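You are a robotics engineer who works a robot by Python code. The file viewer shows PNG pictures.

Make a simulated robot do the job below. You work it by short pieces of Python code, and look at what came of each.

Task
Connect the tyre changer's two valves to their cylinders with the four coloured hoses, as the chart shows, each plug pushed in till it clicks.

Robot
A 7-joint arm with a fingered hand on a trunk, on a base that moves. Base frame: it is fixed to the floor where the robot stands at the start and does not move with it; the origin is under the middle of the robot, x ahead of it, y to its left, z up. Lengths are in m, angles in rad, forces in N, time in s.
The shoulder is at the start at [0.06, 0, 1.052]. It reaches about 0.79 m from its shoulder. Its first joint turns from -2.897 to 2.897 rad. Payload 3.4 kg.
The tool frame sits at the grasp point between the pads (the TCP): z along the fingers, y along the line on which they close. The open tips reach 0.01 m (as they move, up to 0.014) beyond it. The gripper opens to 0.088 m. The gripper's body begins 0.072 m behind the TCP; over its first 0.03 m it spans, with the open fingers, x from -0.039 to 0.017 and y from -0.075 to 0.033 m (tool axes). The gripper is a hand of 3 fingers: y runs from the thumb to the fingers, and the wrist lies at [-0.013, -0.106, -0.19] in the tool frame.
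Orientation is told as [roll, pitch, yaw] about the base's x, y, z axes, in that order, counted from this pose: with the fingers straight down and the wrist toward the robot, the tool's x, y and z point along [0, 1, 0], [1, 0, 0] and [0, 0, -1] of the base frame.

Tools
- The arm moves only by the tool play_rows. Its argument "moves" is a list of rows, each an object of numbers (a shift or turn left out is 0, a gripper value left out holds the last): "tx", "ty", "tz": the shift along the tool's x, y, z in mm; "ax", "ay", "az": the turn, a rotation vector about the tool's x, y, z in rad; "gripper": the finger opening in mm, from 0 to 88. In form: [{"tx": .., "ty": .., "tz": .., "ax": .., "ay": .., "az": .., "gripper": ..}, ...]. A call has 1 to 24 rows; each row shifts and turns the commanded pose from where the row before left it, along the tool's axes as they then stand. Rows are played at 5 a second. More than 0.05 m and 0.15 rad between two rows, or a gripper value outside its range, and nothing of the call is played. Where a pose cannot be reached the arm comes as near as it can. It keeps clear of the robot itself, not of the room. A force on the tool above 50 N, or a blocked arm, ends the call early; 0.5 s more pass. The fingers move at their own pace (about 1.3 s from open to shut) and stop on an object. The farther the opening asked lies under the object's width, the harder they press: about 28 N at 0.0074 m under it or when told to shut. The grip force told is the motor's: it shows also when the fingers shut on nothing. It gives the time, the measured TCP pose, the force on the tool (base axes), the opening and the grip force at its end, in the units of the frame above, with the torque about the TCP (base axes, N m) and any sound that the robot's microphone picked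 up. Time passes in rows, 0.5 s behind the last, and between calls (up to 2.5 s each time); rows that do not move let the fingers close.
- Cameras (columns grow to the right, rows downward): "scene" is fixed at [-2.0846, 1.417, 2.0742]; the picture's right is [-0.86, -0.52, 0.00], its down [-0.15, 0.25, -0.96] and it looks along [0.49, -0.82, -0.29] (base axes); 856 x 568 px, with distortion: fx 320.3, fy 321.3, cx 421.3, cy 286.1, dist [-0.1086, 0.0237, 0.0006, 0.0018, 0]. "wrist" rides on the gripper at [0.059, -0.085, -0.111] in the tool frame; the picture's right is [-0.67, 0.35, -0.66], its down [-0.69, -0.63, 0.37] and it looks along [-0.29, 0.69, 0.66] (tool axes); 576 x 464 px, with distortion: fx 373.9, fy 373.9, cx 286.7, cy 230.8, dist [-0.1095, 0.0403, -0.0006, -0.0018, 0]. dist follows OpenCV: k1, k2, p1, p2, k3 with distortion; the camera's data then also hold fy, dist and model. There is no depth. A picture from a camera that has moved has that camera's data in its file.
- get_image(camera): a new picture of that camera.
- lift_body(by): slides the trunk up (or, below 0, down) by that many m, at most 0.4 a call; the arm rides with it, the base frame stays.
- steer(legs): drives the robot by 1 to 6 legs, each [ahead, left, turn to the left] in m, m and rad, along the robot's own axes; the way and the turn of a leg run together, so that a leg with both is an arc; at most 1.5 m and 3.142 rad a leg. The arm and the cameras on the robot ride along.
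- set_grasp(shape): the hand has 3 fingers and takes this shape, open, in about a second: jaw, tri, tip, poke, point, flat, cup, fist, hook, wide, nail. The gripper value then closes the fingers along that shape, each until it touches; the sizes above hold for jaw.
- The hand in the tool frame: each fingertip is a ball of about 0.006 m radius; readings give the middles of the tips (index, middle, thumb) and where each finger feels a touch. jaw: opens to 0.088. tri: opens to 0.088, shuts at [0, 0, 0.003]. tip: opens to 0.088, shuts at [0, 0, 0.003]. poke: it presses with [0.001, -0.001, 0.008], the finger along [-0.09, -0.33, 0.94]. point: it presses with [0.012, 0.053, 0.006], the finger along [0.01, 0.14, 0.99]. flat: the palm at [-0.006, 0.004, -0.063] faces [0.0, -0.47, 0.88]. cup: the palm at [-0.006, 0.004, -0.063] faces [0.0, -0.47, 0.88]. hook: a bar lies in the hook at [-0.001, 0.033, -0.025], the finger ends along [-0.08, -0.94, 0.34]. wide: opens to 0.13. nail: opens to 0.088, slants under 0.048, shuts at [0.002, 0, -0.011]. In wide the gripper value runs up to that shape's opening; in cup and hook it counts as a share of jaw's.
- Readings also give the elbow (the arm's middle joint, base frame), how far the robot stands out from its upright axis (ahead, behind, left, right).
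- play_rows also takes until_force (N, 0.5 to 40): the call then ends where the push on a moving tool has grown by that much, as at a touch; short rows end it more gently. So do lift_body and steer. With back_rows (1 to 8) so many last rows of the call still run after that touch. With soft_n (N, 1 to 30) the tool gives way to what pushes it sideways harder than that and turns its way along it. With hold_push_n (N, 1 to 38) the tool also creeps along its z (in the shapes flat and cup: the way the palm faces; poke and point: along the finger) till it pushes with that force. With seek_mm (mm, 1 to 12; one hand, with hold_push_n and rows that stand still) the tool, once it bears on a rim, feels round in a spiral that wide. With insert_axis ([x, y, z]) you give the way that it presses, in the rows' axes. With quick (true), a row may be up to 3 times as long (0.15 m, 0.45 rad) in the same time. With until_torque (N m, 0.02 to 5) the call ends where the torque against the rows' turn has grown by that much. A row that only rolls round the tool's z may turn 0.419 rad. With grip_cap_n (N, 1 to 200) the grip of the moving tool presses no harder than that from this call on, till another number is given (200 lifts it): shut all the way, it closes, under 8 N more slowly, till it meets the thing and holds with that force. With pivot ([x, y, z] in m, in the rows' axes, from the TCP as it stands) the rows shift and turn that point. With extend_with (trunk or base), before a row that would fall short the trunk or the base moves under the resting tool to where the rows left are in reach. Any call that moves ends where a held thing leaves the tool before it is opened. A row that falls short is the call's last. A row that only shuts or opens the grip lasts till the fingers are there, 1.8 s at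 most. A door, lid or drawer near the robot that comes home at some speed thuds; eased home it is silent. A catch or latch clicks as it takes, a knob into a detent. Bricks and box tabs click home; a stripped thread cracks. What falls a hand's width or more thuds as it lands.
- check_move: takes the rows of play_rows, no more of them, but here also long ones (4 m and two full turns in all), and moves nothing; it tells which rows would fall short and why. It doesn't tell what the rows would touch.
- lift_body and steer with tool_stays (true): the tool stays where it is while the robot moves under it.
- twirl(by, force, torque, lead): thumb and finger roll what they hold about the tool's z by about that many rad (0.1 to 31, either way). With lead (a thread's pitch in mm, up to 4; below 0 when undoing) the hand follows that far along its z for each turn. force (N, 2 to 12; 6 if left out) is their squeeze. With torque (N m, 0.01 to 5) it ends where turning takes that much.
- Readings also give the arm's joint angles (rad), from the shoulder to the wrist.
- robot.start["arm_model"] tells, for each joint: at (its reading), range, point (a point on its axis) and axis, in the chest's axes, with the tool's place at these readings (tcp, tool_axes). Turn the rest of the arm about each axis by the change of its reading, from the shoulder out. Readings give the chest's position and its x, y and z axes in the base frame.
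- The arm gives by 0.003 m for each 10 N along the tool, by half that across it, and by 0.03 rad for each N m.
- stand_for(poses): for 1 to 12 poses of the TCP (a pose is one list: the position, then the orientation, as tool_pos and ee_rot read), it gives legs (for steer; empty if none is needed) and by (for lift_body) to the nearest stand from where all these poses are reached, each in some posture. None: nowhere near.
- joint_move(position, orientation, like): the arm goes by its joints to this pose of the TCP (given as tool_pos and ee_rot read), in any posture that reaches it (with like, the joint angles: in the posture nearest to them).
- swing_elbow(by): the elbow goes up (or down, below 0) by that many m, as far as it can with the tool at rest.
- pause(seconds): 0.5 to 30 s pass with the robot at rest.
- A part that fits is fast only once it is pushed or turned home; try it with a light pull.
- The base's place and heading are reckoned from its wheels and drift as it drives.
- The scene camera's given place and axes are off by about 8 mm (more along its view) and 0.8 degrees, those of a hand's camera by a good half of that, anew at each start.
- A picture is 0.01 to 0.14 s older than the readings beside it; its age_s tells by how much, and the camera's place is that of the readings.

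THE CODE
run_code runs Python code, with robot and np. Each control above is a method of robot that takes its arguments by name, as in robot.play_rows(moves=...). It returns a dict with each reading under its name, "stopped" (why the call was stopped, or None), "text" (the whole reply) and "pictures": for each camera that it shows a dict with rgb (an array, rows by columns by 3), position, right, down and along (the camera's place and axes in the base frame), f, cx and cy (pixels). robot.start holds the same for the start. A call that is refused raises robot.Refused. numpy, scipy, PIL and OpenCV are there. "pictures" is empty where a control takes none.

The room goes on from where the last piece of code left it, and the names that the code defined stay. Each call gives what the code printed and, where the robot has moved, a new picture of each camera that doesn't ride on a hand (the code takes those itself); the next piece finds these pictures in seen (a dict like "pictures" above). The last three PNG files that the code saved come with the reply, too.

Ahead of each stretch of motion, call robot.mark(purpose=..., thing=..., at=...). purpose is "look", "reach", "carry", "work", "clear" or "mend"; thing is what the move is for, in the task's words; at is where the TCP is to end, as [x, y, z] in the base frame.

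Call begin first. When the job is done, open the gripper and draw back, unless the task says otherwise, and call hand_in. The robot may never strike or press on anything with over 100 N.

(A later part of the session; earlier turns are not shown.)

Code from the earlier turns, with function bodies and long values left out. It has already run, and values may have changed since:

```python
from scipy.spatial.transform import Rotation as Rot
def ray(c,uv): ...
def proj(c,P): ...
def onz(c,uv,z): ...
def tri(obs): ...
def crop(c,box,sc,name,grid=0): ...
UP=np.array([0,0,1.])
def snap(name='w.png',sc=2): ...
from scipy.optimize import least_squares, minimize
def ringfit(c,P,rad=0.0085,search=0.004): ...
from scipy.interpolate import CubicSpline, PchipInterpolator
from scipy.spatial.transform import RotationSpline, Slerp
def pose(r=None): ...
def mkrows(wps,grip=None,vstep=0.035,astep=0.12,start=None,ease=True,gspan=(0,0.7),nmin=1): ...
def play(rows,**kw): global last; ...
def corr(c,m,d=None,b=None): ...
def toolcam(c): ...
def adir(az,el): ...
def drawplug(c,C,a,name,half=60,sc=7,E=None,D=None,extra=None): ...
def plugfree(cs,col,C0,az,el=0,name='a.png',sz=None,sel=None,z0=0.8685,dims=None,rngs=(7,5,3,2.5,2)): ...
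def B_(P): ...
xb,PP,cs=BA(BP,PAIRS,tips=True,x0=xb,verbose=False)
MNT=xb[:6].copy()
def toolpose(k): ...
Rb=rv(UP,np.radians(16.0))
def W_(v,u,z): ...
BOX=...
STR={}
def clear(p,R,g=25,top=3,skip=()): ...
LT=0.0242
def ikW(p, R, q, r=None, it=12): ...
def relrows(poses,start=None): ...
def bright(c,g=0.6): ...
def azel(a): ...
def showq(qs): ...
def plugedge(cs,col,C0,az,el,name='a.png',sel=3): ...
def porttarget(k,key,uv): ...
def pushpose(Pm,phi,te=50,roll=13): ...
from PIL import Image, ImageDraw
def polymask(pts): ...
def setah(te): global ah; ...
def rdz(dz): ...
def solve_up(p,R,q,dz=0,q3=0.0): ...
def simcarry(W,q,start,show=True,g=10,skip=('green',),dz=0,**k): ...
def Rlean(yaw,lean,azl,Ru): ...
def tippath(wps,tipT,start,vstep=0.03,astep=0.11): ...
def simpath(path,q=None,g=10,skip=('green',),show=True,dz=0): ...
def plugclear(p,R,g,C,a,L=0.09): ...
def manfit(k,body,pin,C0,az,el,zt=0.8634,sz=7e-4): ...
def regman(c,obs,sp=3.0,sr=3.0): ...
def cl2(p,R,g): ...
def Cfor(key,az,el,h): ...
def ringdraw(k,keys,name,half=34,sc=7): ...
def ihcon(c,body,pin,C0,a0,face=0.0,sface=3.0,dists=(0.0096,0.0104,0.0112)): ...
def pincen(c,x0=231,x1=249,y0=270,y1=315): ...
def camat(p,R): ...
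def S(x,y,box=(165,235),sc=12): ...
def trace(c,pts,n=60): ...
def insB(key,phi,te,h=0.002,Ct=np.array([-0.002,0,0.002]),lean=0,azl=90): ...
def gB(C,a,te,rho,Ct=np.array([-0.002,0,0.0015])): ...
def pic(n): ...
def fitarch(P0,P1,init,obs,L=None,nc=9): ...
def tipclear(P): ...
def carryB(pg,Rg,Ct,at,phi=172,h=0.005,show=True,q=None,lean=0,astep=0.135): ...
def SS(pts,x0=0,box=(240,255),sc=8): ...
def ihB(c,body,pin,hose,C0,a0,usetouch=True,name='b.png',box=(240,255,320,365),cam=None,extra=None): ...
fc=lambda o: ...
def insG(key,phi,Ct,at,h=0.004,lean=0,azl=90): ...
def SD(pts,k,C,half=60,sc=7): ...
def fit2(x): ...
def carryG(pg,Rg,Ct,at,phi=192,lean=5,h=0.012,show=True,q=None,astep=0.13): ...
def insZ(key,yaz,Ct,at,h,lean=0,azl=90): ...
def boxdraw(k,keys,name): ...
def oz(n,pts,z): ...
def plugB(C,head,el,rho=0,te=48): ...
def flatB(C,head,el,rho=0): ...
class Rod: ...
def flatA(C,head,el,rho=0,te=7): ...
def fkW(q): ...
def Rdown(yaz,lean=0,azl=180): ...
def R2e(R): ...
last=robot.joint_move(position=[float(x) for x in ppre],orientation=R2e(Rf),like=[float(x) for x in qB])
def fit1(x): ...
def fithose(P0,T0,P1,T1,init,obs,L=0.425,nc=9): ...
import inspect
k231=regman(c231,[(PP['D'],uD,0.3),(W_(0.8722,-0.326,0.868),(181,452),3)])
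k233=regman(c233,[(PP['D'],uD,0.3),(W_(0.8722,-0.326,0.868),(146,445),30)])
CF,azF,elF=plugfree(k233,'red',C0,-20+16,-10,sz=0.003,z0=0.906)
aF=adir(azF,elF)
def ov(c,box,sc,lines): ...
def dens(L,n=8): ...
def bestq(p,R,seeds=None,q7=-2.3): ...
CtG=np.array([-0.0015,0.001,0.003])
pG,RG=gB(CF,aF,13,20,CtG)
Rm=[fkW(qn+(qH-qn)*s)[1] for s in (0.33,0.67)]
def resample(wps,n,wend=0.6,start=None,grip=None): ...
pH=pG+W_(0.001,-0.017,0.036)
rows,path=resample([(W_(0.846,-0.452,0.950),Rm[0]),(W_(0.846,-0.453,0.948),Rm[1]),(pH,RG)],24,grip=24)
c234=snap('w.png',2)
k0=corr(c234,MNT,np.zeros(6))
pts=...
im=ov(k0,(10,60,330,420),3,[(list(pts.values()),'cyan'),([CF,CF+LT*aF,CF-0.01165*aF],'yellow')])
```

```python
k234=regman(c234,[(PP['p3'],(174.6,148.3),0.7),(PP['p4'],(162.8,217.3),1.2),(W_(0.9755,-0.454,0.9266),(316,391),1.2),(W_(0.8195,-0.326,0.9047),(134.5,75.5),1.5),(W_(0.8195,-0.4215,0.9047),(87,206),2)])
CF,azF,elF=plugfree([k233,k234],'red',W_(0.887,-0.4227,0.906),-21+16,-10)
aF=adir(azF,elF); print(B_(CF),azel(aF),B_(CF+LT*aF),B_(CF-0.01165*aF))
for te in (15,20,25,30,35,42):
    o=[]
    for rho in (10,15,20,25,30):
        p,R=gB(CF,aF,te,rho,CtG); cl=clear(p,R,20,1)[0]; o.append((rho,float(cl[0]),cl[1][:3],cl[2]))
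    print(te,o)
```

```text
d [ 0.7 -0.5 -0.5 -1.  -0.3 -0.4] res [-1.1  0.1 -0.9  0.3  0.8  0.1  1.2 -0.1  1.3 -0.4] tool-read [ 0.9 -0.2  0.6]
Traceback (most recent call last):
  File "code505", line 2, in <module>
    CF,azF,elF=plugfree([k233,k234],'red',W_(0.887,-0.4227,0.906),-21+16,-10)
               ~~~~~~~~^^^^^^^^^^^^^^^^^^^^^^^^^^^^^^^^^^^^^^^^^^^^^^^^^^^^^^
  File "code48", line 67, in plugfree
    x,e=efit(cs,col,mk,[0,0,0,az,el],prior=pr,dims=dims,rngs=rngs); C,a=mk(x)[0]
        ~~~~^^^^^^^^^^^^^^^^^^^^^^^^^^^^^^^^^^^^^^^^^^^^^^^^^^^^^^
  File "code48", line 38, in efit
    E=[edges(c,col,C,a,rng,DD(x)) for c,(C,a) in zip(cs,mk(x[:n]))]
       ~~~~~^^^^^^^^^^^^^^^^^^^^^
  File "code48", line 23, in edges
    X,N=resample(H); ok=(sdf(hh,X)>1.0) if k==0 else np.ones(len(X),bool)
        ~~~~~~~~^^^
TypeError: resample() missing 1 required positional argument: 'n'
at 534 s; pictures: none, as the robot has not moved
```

```python
import linecache,re
evenrows=resample
for n in range(1,506):
    L=linecache.getlines('code%d'%n)
    for i,l in enumerate(L):
        if l.startswith('def resample(') and 'wps' not in l:
            src=''.join(inspect.getblock(L[i:])); print(n,src); exec(src,globals())
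CF,azF,elF=plugfree([k233,k234],'red',W_(0.887,-0.4227,0.906),-21+16,-10)
aF=adir(azF,elF); print(B_(CF),azel(aF),B_(CF+LT*aF),B_(CF-0.01165*aF))
for te in (15,20,25,30,35,42):
    o=[]
    for rho in (10,15,20,25,30):
        p,R=gB(CF,aF,te,rho,CtG); cl=clear(p,R,20,1)[0]; o.append((rho,float(cl[0]),cl[1][:3],cl[2]))
    print(te,o)
```

```text
48 def resample(H,step=1.5):
    Hc=np.r_[H,H[:1]]; s=np.r_[0,np.cumsum(np.linalg.norm(np.diff(Hc,axis=0),axis=1))]; t=np.arange(0,s[-1],step)
    f=lambda t:np.c_[np.interp(t%s[-1],s,Hc[:,0]),np.interp(t%s[-1],s,Hc[:,1])]
    X=f(t); T=f(t+1)-f(t-1); N=np.c_[T[:,1],-T[:,0]]; N/=np.linalg.norm(N,axis=1)[:,None]
    if ((X-H.mean(0))*N).sum()<0:N=-N
    return X,N

plug [ 0.9681 -0.1613  0.9051] az -4.6 el -5.9 err 0.303 []
[ 0.8862 -0.4219  0.9051] (-21, -6) [ 0.9087 -0.4304  0.9026] [ 0.8753 -0.4178  0.9063]
15 [(10, 3.3, 'whi', 'indexP'), (15, 5.0, 'whi', 'indexP'), (20, 6.2, 'whi', 'indexP'), (25, 4.1, 'tra', 'cam'), (30, -8.5, 'tra', 'cam')]
20 [(10, -2.4, 'whi', 'indexP'), (15, -0.5, 'whi', 'indexP'), (20, 1.1, 'whi', 'indexP'), (25, 2.9, 'tra', 'cam'), (30, -5.6, 'tra', 'cam')]
25 [(10, -7.9, 'whi', 'indexP'), (15, -5.8, 'whi', 'indexP'), (20, -3.8, 'whi', 'indexP'), (25, -1.3, 'whi', 'indexP'), (30, 0.2, 'whi', 'indexP')]
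30 [(10, -11.1, 'whi', 'indexP'), (15, -9.7, 'whi', 'indexP'), (20, -8.6, 'whi', 'indexP'), (25, -5.8, 'whi', 'indexP'), (30, -3.8, 'whi', 'indexP')]
35 [(10, -6.7, 'whi', 'indexP'), (15, -7.8, 'whi', 'indexP'), (20, -11.2, 'whi', 'indexP'), (25, -9.0, 'whi', 'indexP'), (30, -7.6, 'whi', 'indexP')]
42 [(10, -8.9, 'whi', 'palm'), (15, -3.7, 'whi', 'palm'), (20, -5.8, 'whi', 'indexP'), (25, -8.0, 'whi', 'indexP'), (30, -11.2, 'whi', 'indexP')]
at 534 s; pictures: a.png
```

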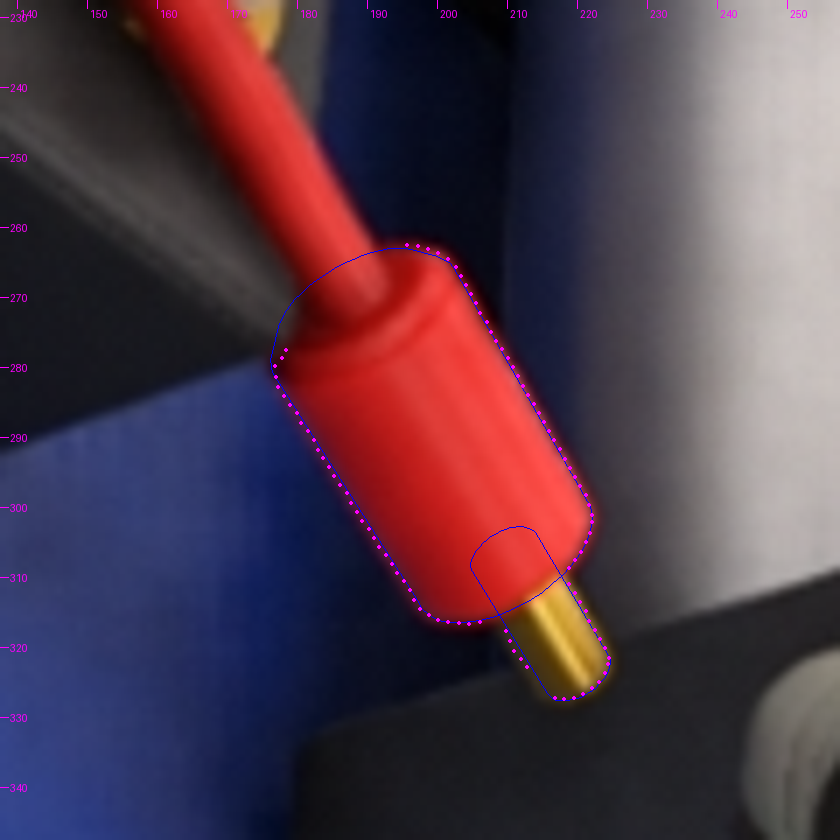

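```python
CtG=np.array([-0.0023,0.001,0.0032])
pG,RG=gB(CF,aF,24,25.5,CtG); print(fc(clear(pG,RG,22,4)))
pr,Rr=toolpose(k234); p0,R0=pose(c234['r'])
toRead=lambda p,R:(p0+R0@(Rr.T@(p-pr)),R0@Rr.T@R)
w1=(pG-RG[:,2]*0.016+W_(0.003,0,0),RG)
rows=mkrows([toRead(*w1),toRead(pG,RG)],grip=22,vstep=0.008,astep=0.05)
for p,R in mkrows.path:
    pp_,RR_=pr+Rr@(R0.T@(p-p0)),Rr@R0.T@R; print(B_(pp_),fc(clear(pp_,RR_,22,2)),plugclear(pp_,RR_,22,CF,aF,0.035))
```

```text
[(-0.9, 'white', 'indexP'), (4.2, 'tray', 'cam'), (9.0, 'V34', 'thumb'), (14.2, 'w4plug', 'index')]
[ 0.8841 -0.4395  0.9446] [(17.3, 'white', 'indexP'), (23.8, 'blkD', 'middle')] (np.float64(28.5), 'index', -4)
[ 0.8815 -0.4362  0.9397] [(12.9, 'white', 'indexP'), (21.9, 'blkD', 'middle')] (np.float64(23.7), 'index', -7)
[ 0.8794 -0.4327  0.9338] [(8.7, 'white', 'indexP'), (19.9, 'blkD', 'middle')] (np.float64(18.2), 'index', -9)
[ 0.8784 -0.4296  0.9278] [(4.9, 'white', 'indexP'), (14.1, 'tray', 'cam')] (np.float64(13.1), 'index', -10)
[ 0.8784 -0.4269  0.9216] [(2.3, 'white', 'indexP'), (9.1, 'tray', 'cam')] (np.float64(8.7), 'index', -10)
[ 0.8795 -0.4247  0.9153] [(0.2, 'white', 'indexP'), (6.3, 'tray', 'cam')] (np.float64(5.1), 'index', -9)
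[ 0.8813 -0.4231  0.9098] [(-1.1, 'white', 'indexP'), (4.7, 'tray', 'cam')] (np.float64(3.5), 'index', -8)
[ 0.8825 -0.4224  0.9068] [(-0.9, 'white', 'indexP'), (4.2, 'tray', 'cam')] (np.float64(3.5), 'index', -6)
at 534 s; pictures: none, as the robot has not moved
```

```python
pG,RG=gB(CF,aF,23,25.5,CtG)
w1=(pG-RG[:,2]*0.016+W_(0.005,0,0),RG)
rows=mkrows([toRead(*w1),toRead(pG,RG)],grip=22,vstep=0.008,astep=0.05)
robot.mark(purpose='reach',thing='red hose plug',at=[float(x) for x in toRead(pG,RG)[0]])
play(rows,until_force=4)
c235=snap('w.png',2)
t=toolcam(c235); drawplug(t,CtG,np.array([-np.cos(np.radians(23)),0,np.sin(np.radians(23))]),'b.png')
print((pose()[0]-toRead(pG,RG)[0])@Rb*1e3)
```

```text
stopped None
time_s 536.6
tool_pos [0.9652, -0.1621, 0.9066]
ee_rot [-0.286, -0.443, 1.438]
contact_force [-0.5, 0.1, -0.2]
moment [0.0, -0.01, 0.02]
finger_gap 0.0229
grasp_force 0.0
fingertips [[0.0048, 0.0167, 0.0032], [-0.0089, 0.0181, 0.0027], [-0.0009, -0.0183, 0.0016]]
joint angles [0.946, 0.986, 0.419, 1.246, 0.86, 1.175, -2.33]
elbow [0.6289, -0.2645, 1.1719]
   joints allow a turn about the tool's z of: [4.538, -1.047]
   robot x, y, heading: [0.3829, -0.1507, 0.276]
   chest position: [0.3795, -0.1484, 1.0547]
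[1.49544534 0.41960073 0.40161657]
at 537 s; pictures: scene, w.png, b.png
```

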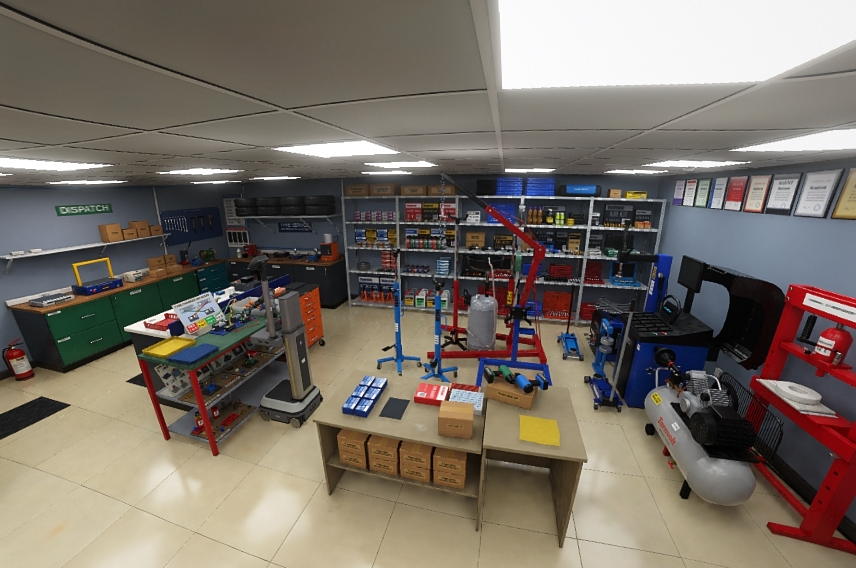

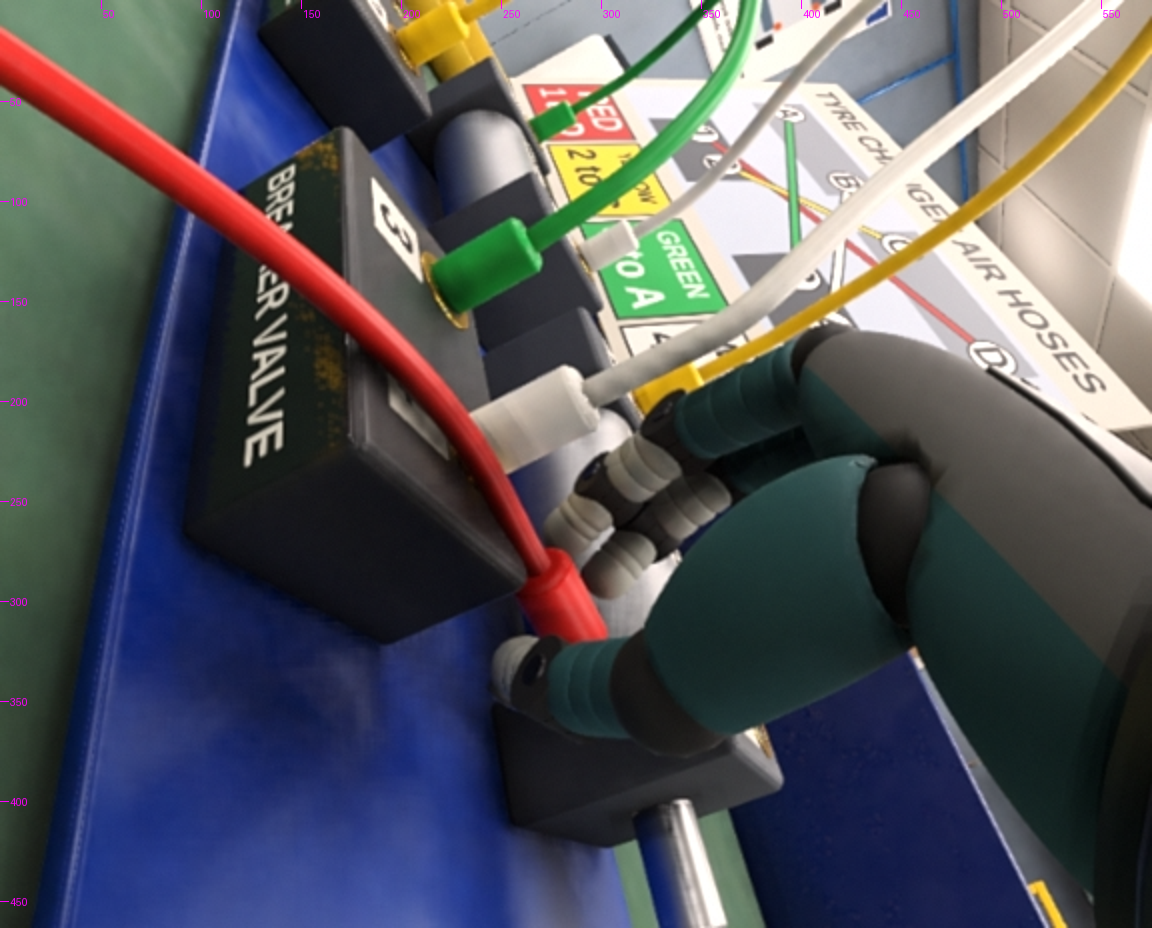

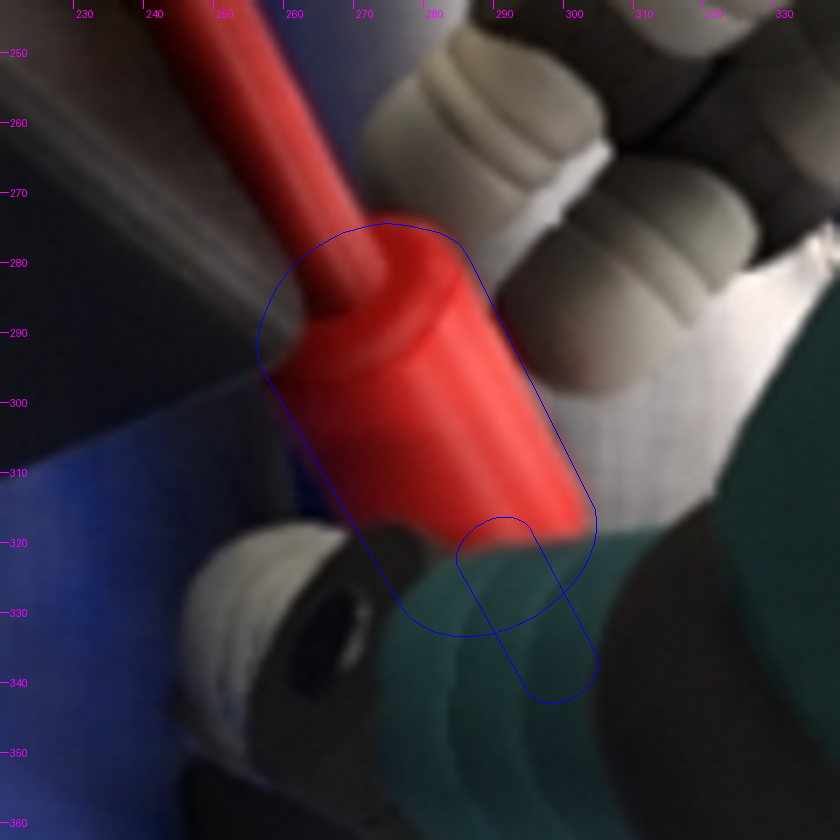

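```python
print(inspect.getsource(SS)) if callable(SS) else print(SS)
robot.mark(purpose='reach',thing='red hose plug',at=[float(x) for x in pose()[0]])
play([dict(gripper=0.0)],grip_cap_n=22)
c236=snap(None)
crop(bright(c236),(230,230,340,360),7,'a.png',10)
print(last['fingertips'],last['touch'])
```

```text
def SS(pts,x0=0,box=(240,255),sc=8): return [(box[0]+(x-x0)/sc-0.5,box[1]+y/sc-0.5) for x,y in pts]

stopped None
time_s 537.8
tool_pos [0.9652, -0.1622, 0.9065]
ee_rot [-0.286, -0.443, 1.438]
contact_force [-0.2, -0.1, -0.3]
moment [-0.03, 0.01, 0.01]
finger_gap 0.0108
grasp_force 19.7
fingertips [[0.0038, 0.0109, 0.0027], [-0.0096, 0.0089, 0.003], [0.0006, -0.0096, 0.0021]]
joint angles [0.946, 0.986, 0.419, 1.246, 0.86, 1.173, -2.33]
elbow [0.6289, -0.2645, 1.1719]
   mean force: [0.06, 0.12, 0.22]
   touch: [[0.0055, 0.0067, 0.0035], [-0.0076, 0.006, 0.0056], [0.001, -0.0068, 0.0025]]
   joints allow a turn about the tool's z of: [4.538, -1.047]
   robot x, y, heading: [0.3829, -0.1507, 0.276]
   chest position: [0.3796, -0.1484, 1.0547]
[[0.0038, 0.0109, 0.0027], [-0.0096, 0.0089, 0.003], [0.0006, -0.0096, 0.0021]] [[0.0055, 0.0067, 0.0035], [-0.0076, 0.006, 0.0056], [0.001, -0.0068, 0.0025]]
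at 538 s; pictures: scene, a.png
```

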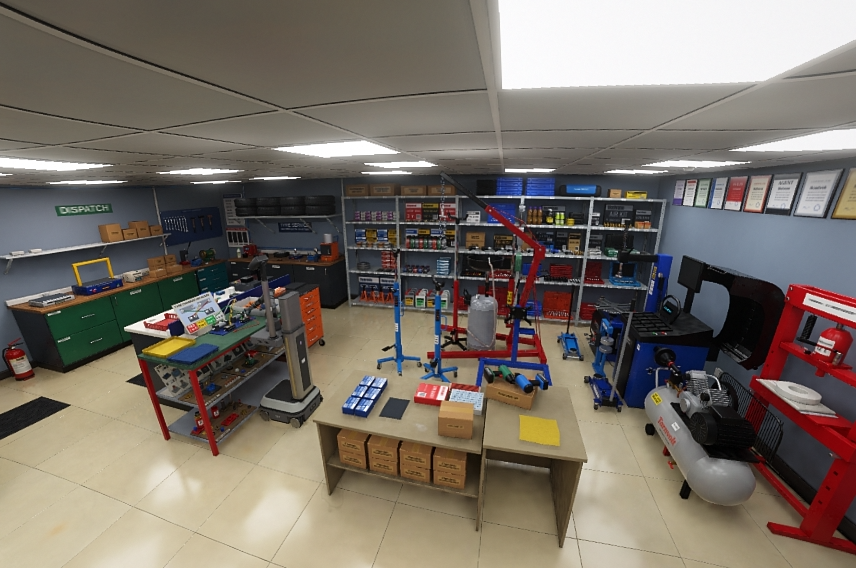

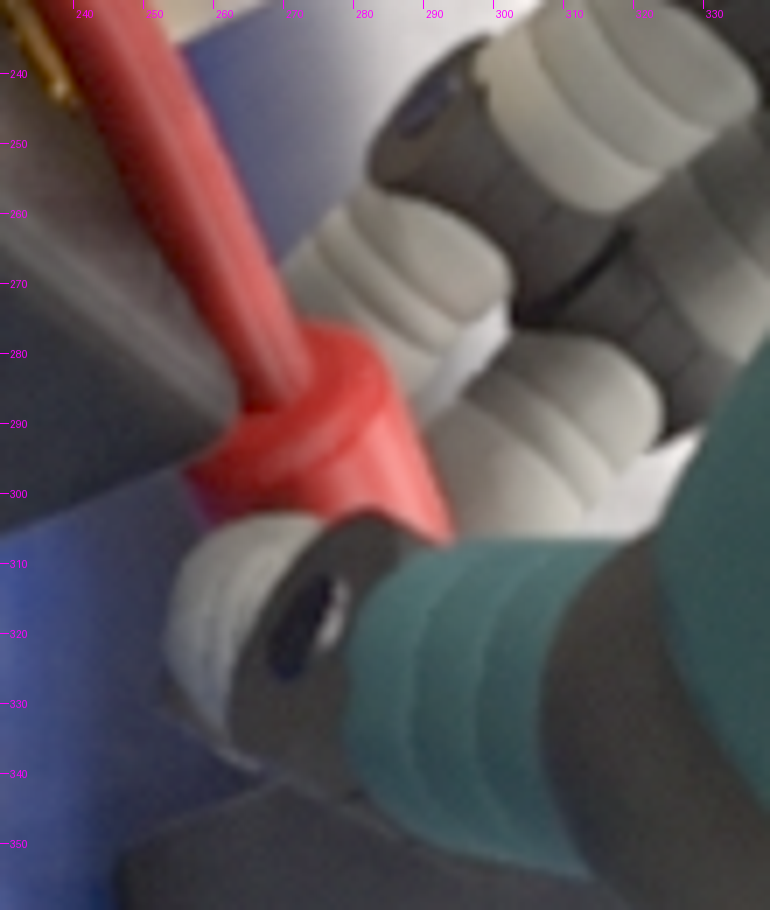

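```python
c237=snap(None)
S7=lambda pts:SS(pts,0,(230,230),7)
body=S7([(325,323),(360,331),(383,355),(398,395),(420,455),(445,515),(185,470),(203,515)])
hose=S7([(300,315),(262,205),(215,95),(180,25),(240,400),(195,300),(130,175),(75,65)])
Ct1,at1=ihB(c236,body,[],hose,np.array([-0.002,0.0005,0.004]),np.array([-0.9,-0.08,0.42]),box=(230,230,330,350))
a=crop(bright(c236),(230,230,340,360),6,None,10); b=crop(bright(c237),(230,230,340,360),6,None,10)
im=Image.new('RGB',(a.width*2,a.height)); im.paste(a,(0,0)); im.paste(b,(a.width,0)); im.save('a.png')
```

```text
C [-1.6  0.   4.5] a [-0.903 -0.11   0.415] te 24.7 z0 3.8 tip [-23.5  -2.6  14.6] res [-0.4  0.4  1. ] rms 0.83 sd [0.3 0.4 0.4 3.1 2.5]
at 538 s; pictures: b.png, a.png
```

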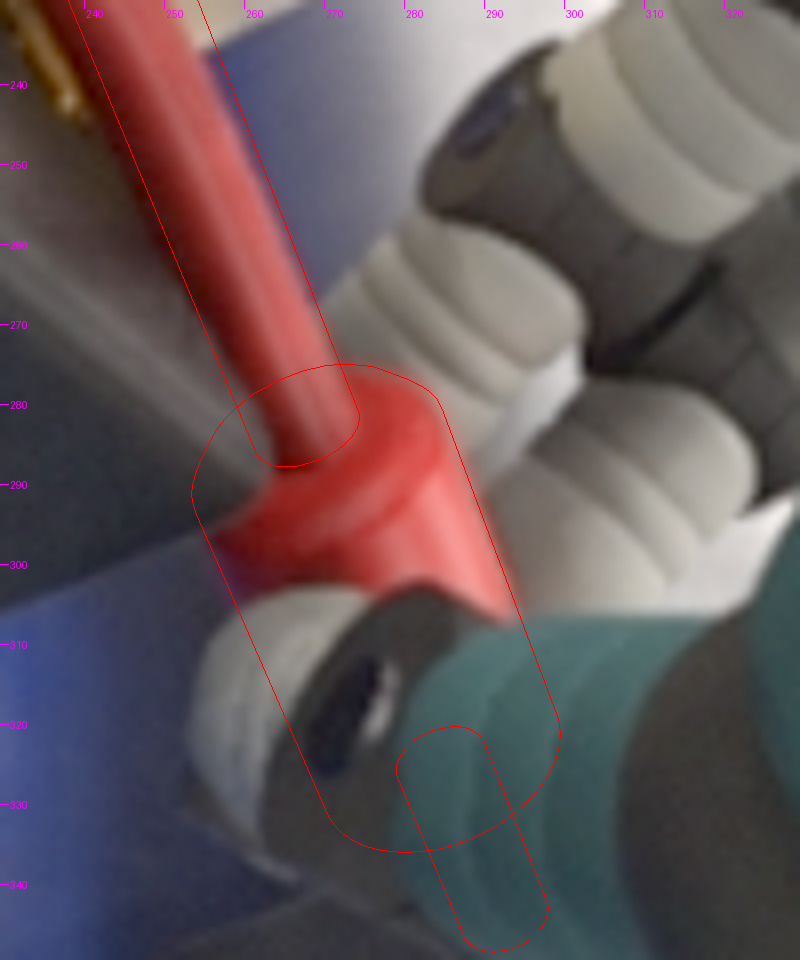

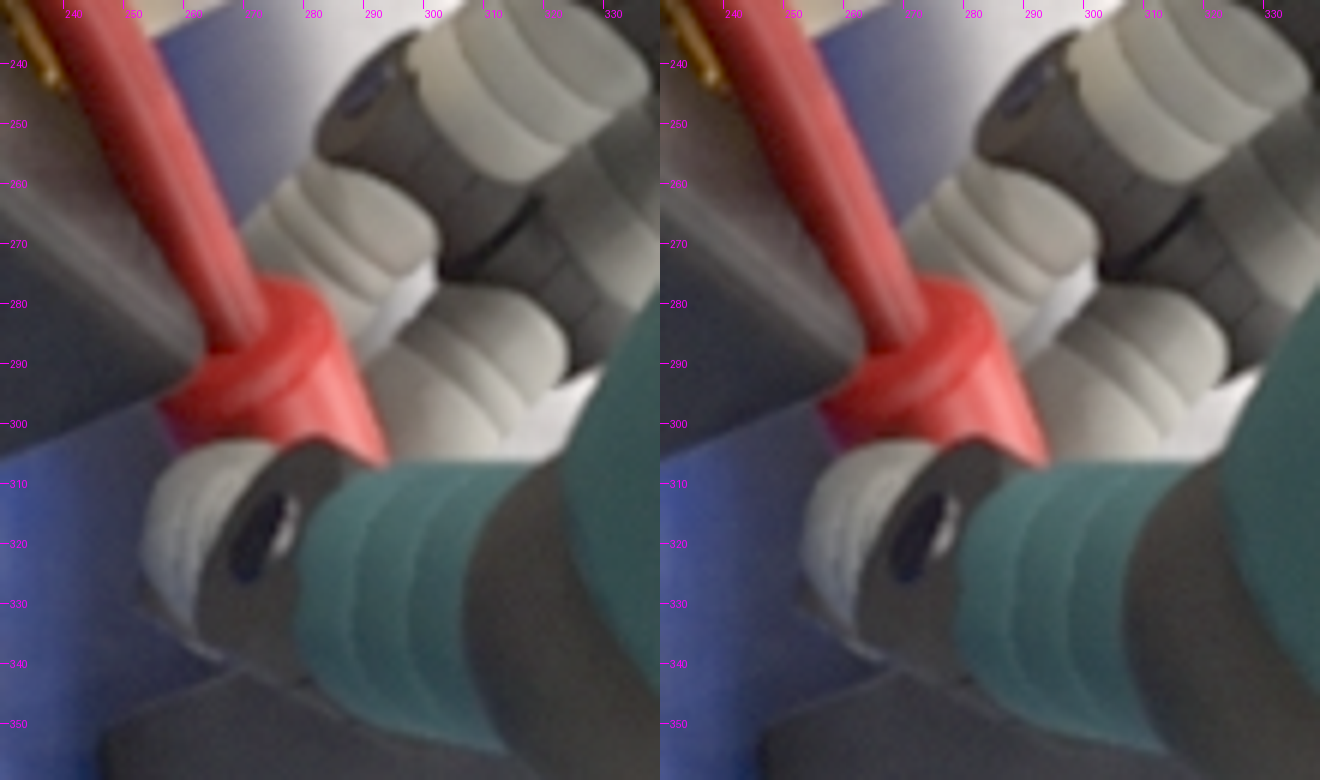

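```python
def objclear(p,R,Ct,at):
    C=p+R@Ct; a=R@at; o=[]
    for s,r_ in ((LT,0.0026),(0.0116,0.0068),(0,0.0068),(-0.0116,0.0068),(-0.025,0.003),(-0.037,0.003)):
        P=C+s*a; d,k_=tipclear(P); o.append((round(d-r_*1e3,1),k_,s))
        for k_,(L,rr) in STR.items(): o.append((round(float(np.linalg.norm(dens(L)-P,axis=1).min()-rr-r_)*1e3,1),k_,s))
    return min(o)
p0,R0=pose()
pD,RD=insG('D',236,Ct1,at1,0.013)
sl=Slerp([0,1],Rot.from_matrix([R0,RD])); print(np.degrees(Rot.from_matrix(R0.T@RD).magnitude()))
Cs=[W_(0.888,-0.430,0.925),W_(0.905,-0.445,0.962),W_(0.940,-0.445,0.972)]
wps=[(C,sl(s).as_matrix()) for C,s in zip(Cs,(0.03,0.35,0.75))]+[(pD+RD@Ct1,RD)]
rows,path=tippath(wps,Ct1,(p0,R0),vstep=0.02,astep=0.125); print(len(rows))
q=np.array(last['joint angles'])
for p,R in path:
    q,e,er,P=ikW(p,R,q,it=15); print(B_(p+R@Ct1),azel(R@at1),q.round(2),round(e*1e3,1),fc(clear(p,R,11,1)),objclear(p,R,Ct1,at1))
```

```text
104.112884034368
18
[ 0.8868 -0.4249  0.9117] (-26, -11) [ 0.95  0.98  0.42  1.23  0.86  1.19 -2.3 ] 0.0 [(5.2, 'white', 'indexP')] (-0.9, 'w4plug', -0.037)
[ 0.888  -0.4301  0.9252] (-27, -12) [ 0.95  0.97  0.42  1.21  0.87  1.21 -2.24] 0.0 [(12.9, 'blkD', 'middle')] (5.4, 'blkD', 0.0242)
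[ 0.8906 -0.434   0.9357] (-30, -17) [ 0.96  0.97  0.42  1.19  0.91  1.22 -2.14] 0.0 [(16.6, 'blkD', 'middle')] (4.2, 'blkD', 0.0242)
[ 0.8935 -0.4376  0.9448] (-33, -21) [ 0.97  0.97  0.42  1.18  0.95  1.22 -2.05] 0.0 [(22.3, 'blkD', 'middle')] (7.9, 'blkD', 0.0242)
[ 0.8969 -0.4407  0.9523] (-36, -26) [ 0.97  0.97  0.42  1.17  0.99  1.21 -1.96] 0.0 [(27.9, 'blkD', 'middle')] (12.7, 'blkD', 0.0242)
[ 0.9007 -0.4432  0.9581] (-39, -31) [ 0.98  0.97  0.42  1.18  1.03  1.19 -1.87] 0.0 [(31.1, 'blkD', 'thumb')] (16.5, 'blkD', 0.0242)
[ 0.9048 -0.445   0.9619] (-41, -36) [ 0.98  0.98  0.42  1.19  1.07  1.16 -1.79] 0.0 [(31.6, 'blkD', 'thumb')] (18.8, 'blkD', 0.0242)
[ 0.9096 -0.446   0.9645] (-44, -41) [ 0.99  0.97  0.42  1.2   1.11  1.13 -1.71] 0.0 [(31.6, 'blkD', 'thumb')] (19.8, 'blkD', 0.0242)
[ 0.915  -0.4465  0.9668] (-46, -46) [ 0.99  0.97  0.43  1.22  1.16  1.09 -1.64] 0.0 [(31.8, 'blkD', 'thumb')] (20.5, 'blkD', 0.0242)
[ 0.9208 -0.4465  0.9688] (-48, -51) [ 0.99  0.97  0.43  1.24  1.2   1.05 -1.56] 0.0 [(32.5, 'blkD', 'thumb')] (20.9, 'blkD', 0.0242)
[ 0.9268 -0.4463  0.9703] (-50, -56) [ 0.99  0.96  0.43  1.27  1.25  1.   -1.49] 0.0 [(33.7, 'blkD', 'thumb')] (21.1, 'blkD', 0.0242)
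[ 0.9327 -0.4458  0.9714] (-52, -62) [ 0.99  0.95  0.44  1.29  1.29  0.96 -1.43] 0.0 [(35.3, 'blkD', 'thumb')] (20.9, 'blkD', 0.0242)
[ 0.9382 -0.4452  0.972 ] (-54, -67) [ 0.99  0.94  0.45  1.32  1.34  0.9  -1.36] 0.0 [(36.2, 'tray', 'wrist')] (20.5, 'blkD', 0.0242)
[ 0.9432 -0.4445  0.9717] (-56, -72) [ 0.99  0.93  0.46  1.36  1.39  0.85 -1.3 ] 0.0 [(34.1, 'tray', 'wrist')] (19.5, 'blkD', 0.0242)
[ 0.9482 -0.4432  0.9703] (-58, -78) [ 0.99  0.92  0.47  1.39  1.44  0.79 -1.25] 0.0 [(31.8, 'tray', 'wrist')] (17.5, 'blkD', 0.0242)
[ 0.953  -0.4415  0.968 ] (-60, -83) [ 0.99  0.91  0.48  1.42  1.49  0.74 -1.19] 0.0 [(29.8, 'tray', 'wrist')] (14.8, 'blkD', 0.0242)
[ 0.957  -0.4399  0.9654] (-62, -88) [ 0.98  0.9   0.49  1.45  1.54  0.69 -1.15] 0.0 [(27.0, 'blkD', 'middle')] (12.0, 'blkD', 0.0242)
[ 0.959  -0.4389  0.9639] (146, -90) [ 0.98  0.9   0.49  1.47  1.57  0.66 -1.13] 0.0 [(24.9, 'blkD', 'middle')] (10.5, 'blkD', 0.0242)
at 538 s; pictures: none, as the robot has not moved
```

```python
Cs=[W_(0.8855,-0.430,0.928),W_(0.902,-0.445,0.963),W_(0.940,-0.445,0.972)]
wps=[(C,sl(s).as_matrix()) for C,s in zip(Cs,(0.03,0.35,0.75))]+[(pD+RD@Ct1,RD)]
rows,path=tippath(wps,Ct1,(p0,R0),vstep=0.02,astep=0.135); print(len(rows),min(objclear(p,R,Ct1,at1) for p,R in path[1:]))
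robot.mark(purpose='carry',thing='red hose plug to port D',at=[float(x) for x in pD])
play(rows)
c238=snap('w.png',2); crop(bright(c238),(230,230,340,370),7,'a.png',10)
print(last['fingertips'],last['touch'])
```

```text
17 (7.1, 'w4plug', -0.037)
stopped stopped in row 13: the held thing left the tool; the commanded pose is now the measured one
time_s 540.8
tool_pos [1.0133, -0.1763, 0.9751]
ee_rot [0.744, -0.519, 0.231]
contact_force [0.3, -0.7, 0.1]
moment [-0.02, -0.01, -0.02]
finger_gap 0.0001
grasp_force 3.9
fingertips [[0.0055, 0.0064, 0.0048], [-0.0094, 0.0028, 0.0045], [0.0001, -0.0052, 0.0029]]
joint angles [0.997, 0.969, 0.443, 1.258, 1.246, 1.002, -1.461]
elbow [0.6186, -0.2717, 1.1771]
   joints allow a turn about the tool's z of: [2.269, -0.698]
   robot x, y, heading: [0.3829, -0.1507, 0.276]
   chest position: [0.3795, -0.1485, 1.0547]
   stopped in row 13: the held thing left the tool; the commanded pose is now the measured one
Traceback (most recent call last):
  File "code512", line 7, in <module>
    print(last['fingertips'],last['touch'])
                             ~~~~^^^^^^^^^
KeyError: 'touch'
at 541 s; pictures: scene, w.png, a.png
```

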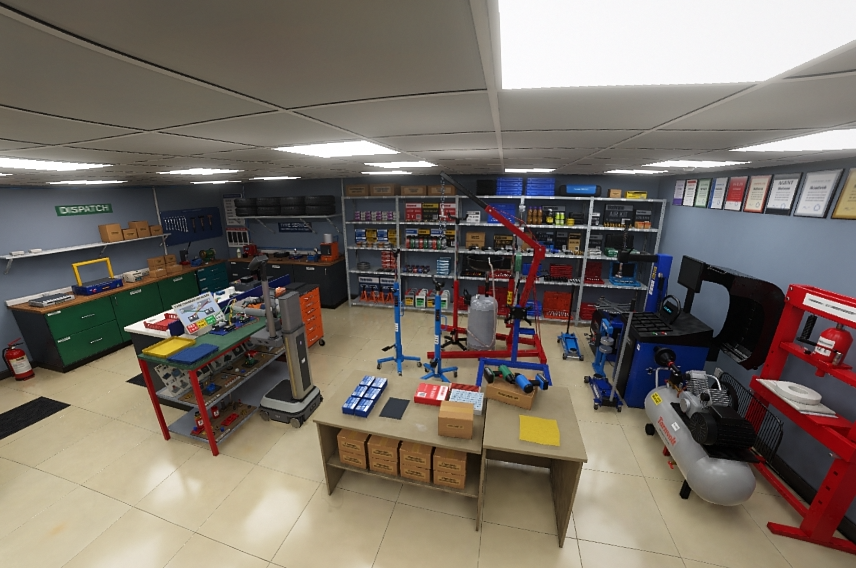

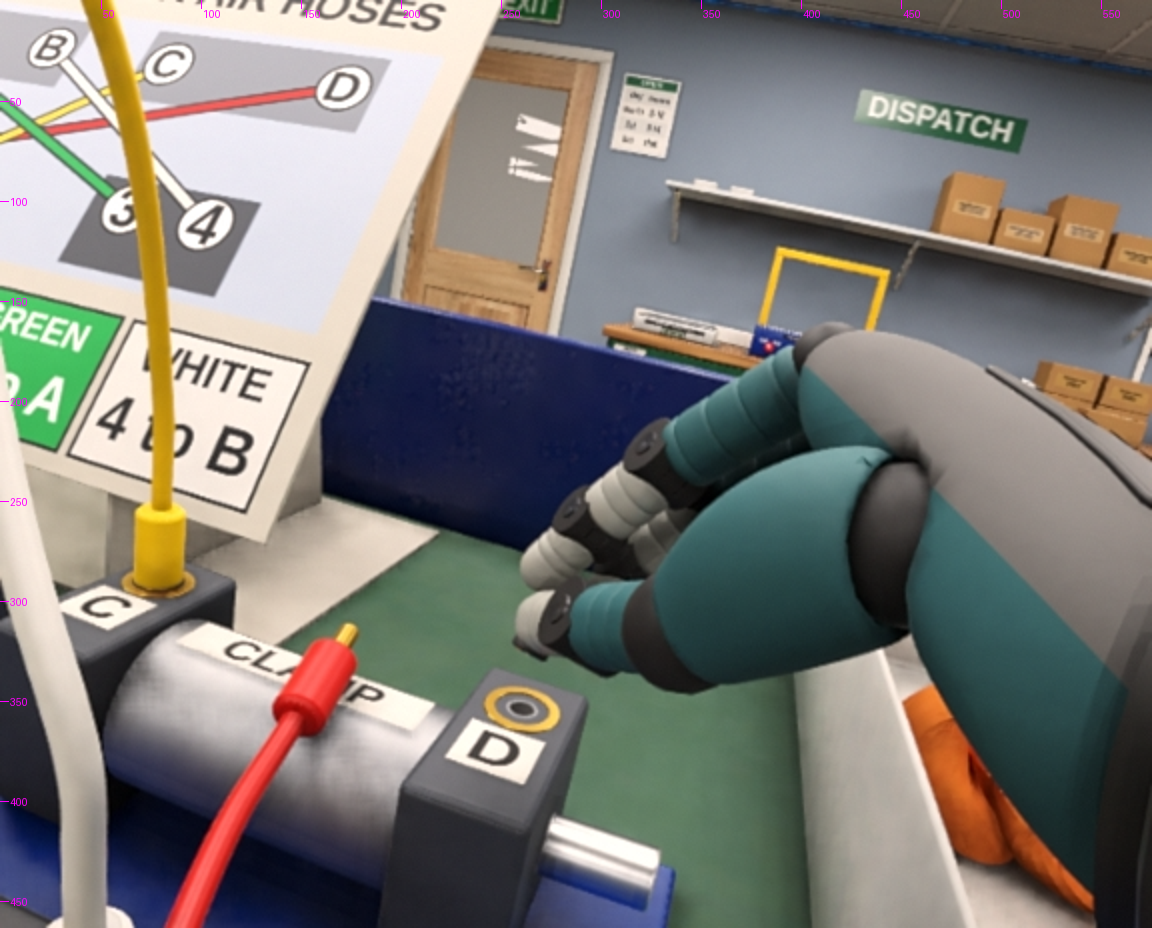

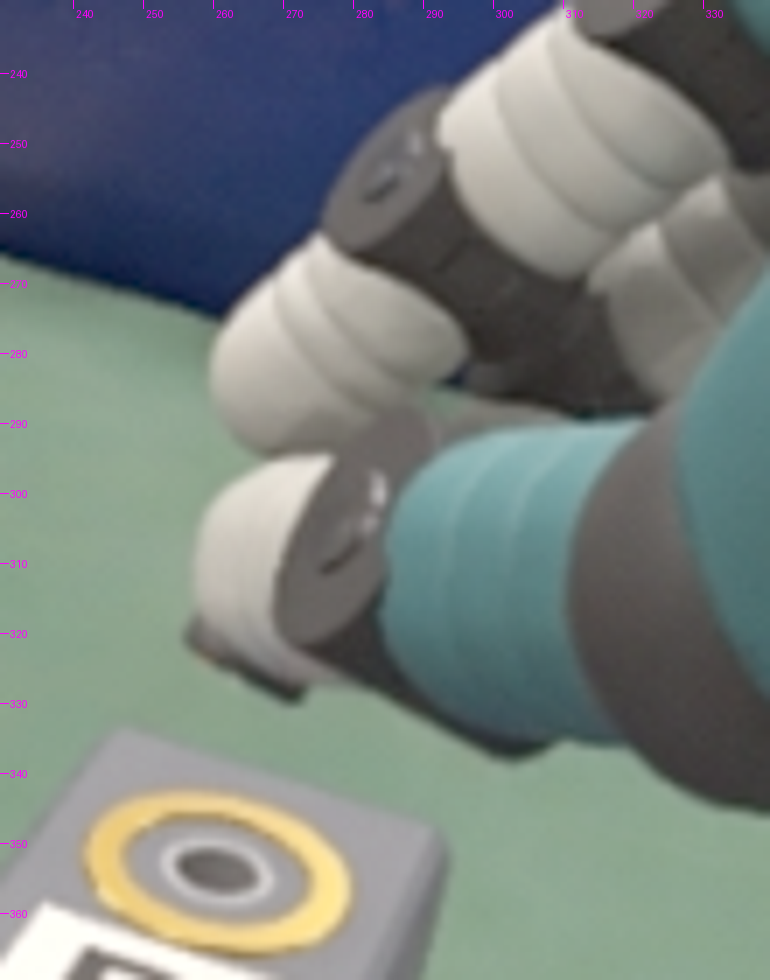

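```python
c239=snap(None)
k0=corr(c239,MNT,np.zeros(6)); uD,rr,sc_=ringfit(k0,PP['D']); print(uD,rr,sc_)
print(proj(k0,PP['C']),proj(k0,PP['C']+0.0245*UP),proj(k0,PP['p4']+0.0245*UP))
crop(bright(c239),(40,240,300,464),5,'a.png',10)
s=robot.get_image(camera='scene')['pictures']['scene']; u=proj(s,PP['p3']).astype(int); crop(s,(u[0]-50,u[1]-35,u[0]+50,u[1]+35),10,'s.png',10)
```

```text
[260.52184714 352.22399214] 8.906322096266539 10.318473761259026
[ 79.61764054 289.8215997 ] [ 81.59847721 252.61903223] [ 44.57079191 472.72415797]
at 544 s; pictures: a.png, s.png
```

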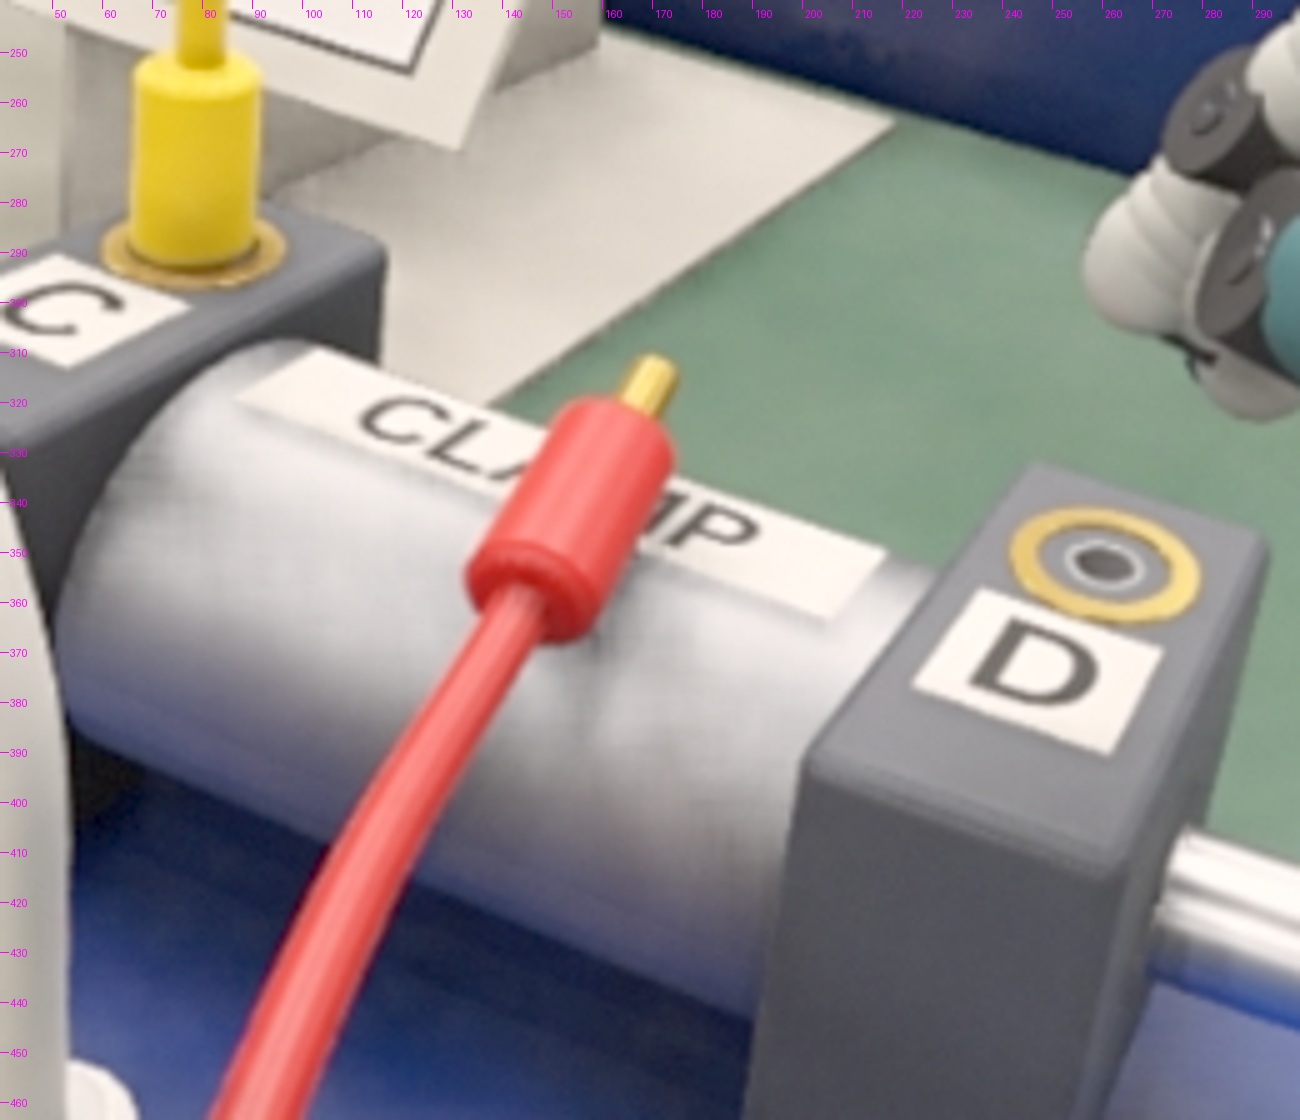

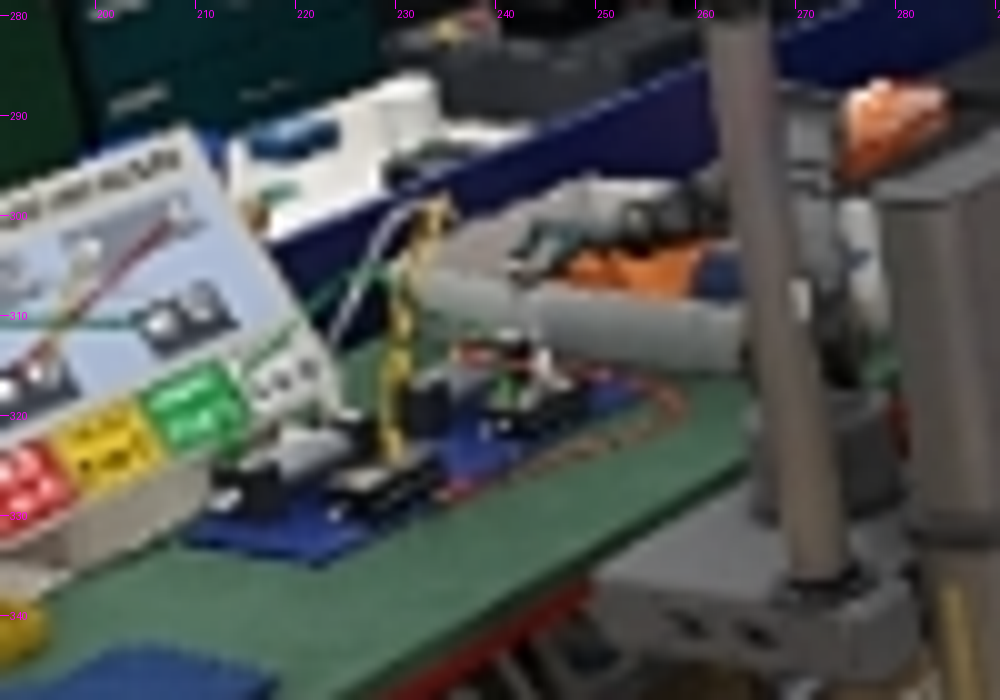

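```python
k239=regman(c239,[(PP['D'],uD,0.3),(PP['C'],(78.3,289.6),0.7),(W_(0.9175,-0.4537,0.9266),(262,414),2),(W_(0.9175,-0.4245,0.9266),(200,391),2)])
for z in (0.926,0.929,0.932): print(B_(onz(k239,np.array([154.,341]),z)))
# label corners: seen in k233 and k239
for u1,u2 in [((78,280),(217,350)),((110,294),(205,363.5))]:
    print('label',B_(tri([k233,k239],[u1,u2])[0]) if isinstance(tri([k233,k239],[u1,u2]),tuple) else B_(tri([k233,k239],[u1,u2])))
CF,azF,elF=plugfree(k239,'red',onz(k239,np.array([154.,341]),0.929),10+16,0,sz=0.001,z0=0.929)
aF=adir(azF,elF); print(B_(CF),azel(aF),B_(CF+LT*aF),B_(CF-0.01165*aF))
```

```text
d [ 0.4 -1.4 -0.1  1.1  1.4 -0.1] res [-0.2  0.8 -0.3 -0.8  0.7 -1.6  1.  -1.2] tool-read [-0.2 -0.5  0.9]
[ 0.9387 -0.3864  0.926 ]
[ 0.9348 -0.3886  0.929 ]
[ 0.9308 -0.3909  0.932 ]
Traceback (most recent call last):
  File "code514", line 5, in <module>
    print('label',B_(tri([k233,k239],[u1,u2])[0]) if isinstance(tri([k233,k239],[u1,u2]),tuple) else B_(tri([k233,k239],[u1,u2])))
                                                                ~~~^^^^^^^^^^^^^^^^^^^^^
TypeError: tri() takes 1 positional argument but 2 were given
at 544 s; pictures: none, as the robot has not moved
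```

```python
def tri2(obs):
    A=np.zeros((3,3)); b=np.zeros(3)
    for k,u in obs:
        v=ray(k,np.array(u,float)); v=v/np.linalg.norm(v); M=np.eye(3)-np.outer(v,v); A+=M; b+=M@k['position']
    P=np.linalg.solve(A,b); return P,[float(np.linalg.norm(proj(k,P)-u).round(1)) for k,u in obs]
for u1,u2,u3 in [((78,280),(217,350),(117,257)),((110,294),(205,363.5),(156,274))]:
    P,e=tri2([(k233,u1),(k239,u2),(k231,u3)]); print('label',B_(P),e)
CF,azF,elF=plugfree(k239,'red',onz(k239,np.array([154.,341]),0.929),10+16,0)
aF=adir(azF,elF); print(B_(CF),azel(aF),B_(CF+LT*aF),B_(CF-0.01165*aF))
# barrel silhouette
def barrel(x,u): 
    an=np.linspace(0,2*np.pi,120); return np.array([W_(x[0]+x[2]*np.cos(t),u,x[1]+x[2]*np.sin(t)) for t in an])
obs=[(k239,-0.334,[(51,372),(53,355),(61,337),(75,318),(90,308)]),(k234,-0.334,[(209,240),(212,222),(222,210),(245,205),(268,211),(278,228)])]
def res(x):
    return np.concatenate([[np.linalg.norm(proj(k,dens(barrel(x,u),4))-np.array(p),axis=1).min() for p in U] for k,u,U in obs])
o=least_squares(res,[0.946,0.897,0.024],x_scale=0.001,diff_step=3e-4); print(o.x,o.fun.round(1))
```

```text
label [ 0.9538 -0.4162  0.923 ] [0.4, 0.1, 0.5]
label [ 0.9401 -0.4159  0.9226] [0.3, 0.6, 1.2]
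plug [ 1.0066 -0.115   0.9263] az 27.1 el 12.7 err 0.101 []
[ 0.9359 -0.388   0.9263] (11, 13) [ 0.959  -0.3835  0.9317] [ 0.9247 -0.3902  0.9238]
[0.95082438 0.89463396 0.02707032] [0.7 0.2 0.3 0.6 0.1 1.9 2.1 0.8 1.  0.8 1.4]
at 544 s; pictures: a.png
```

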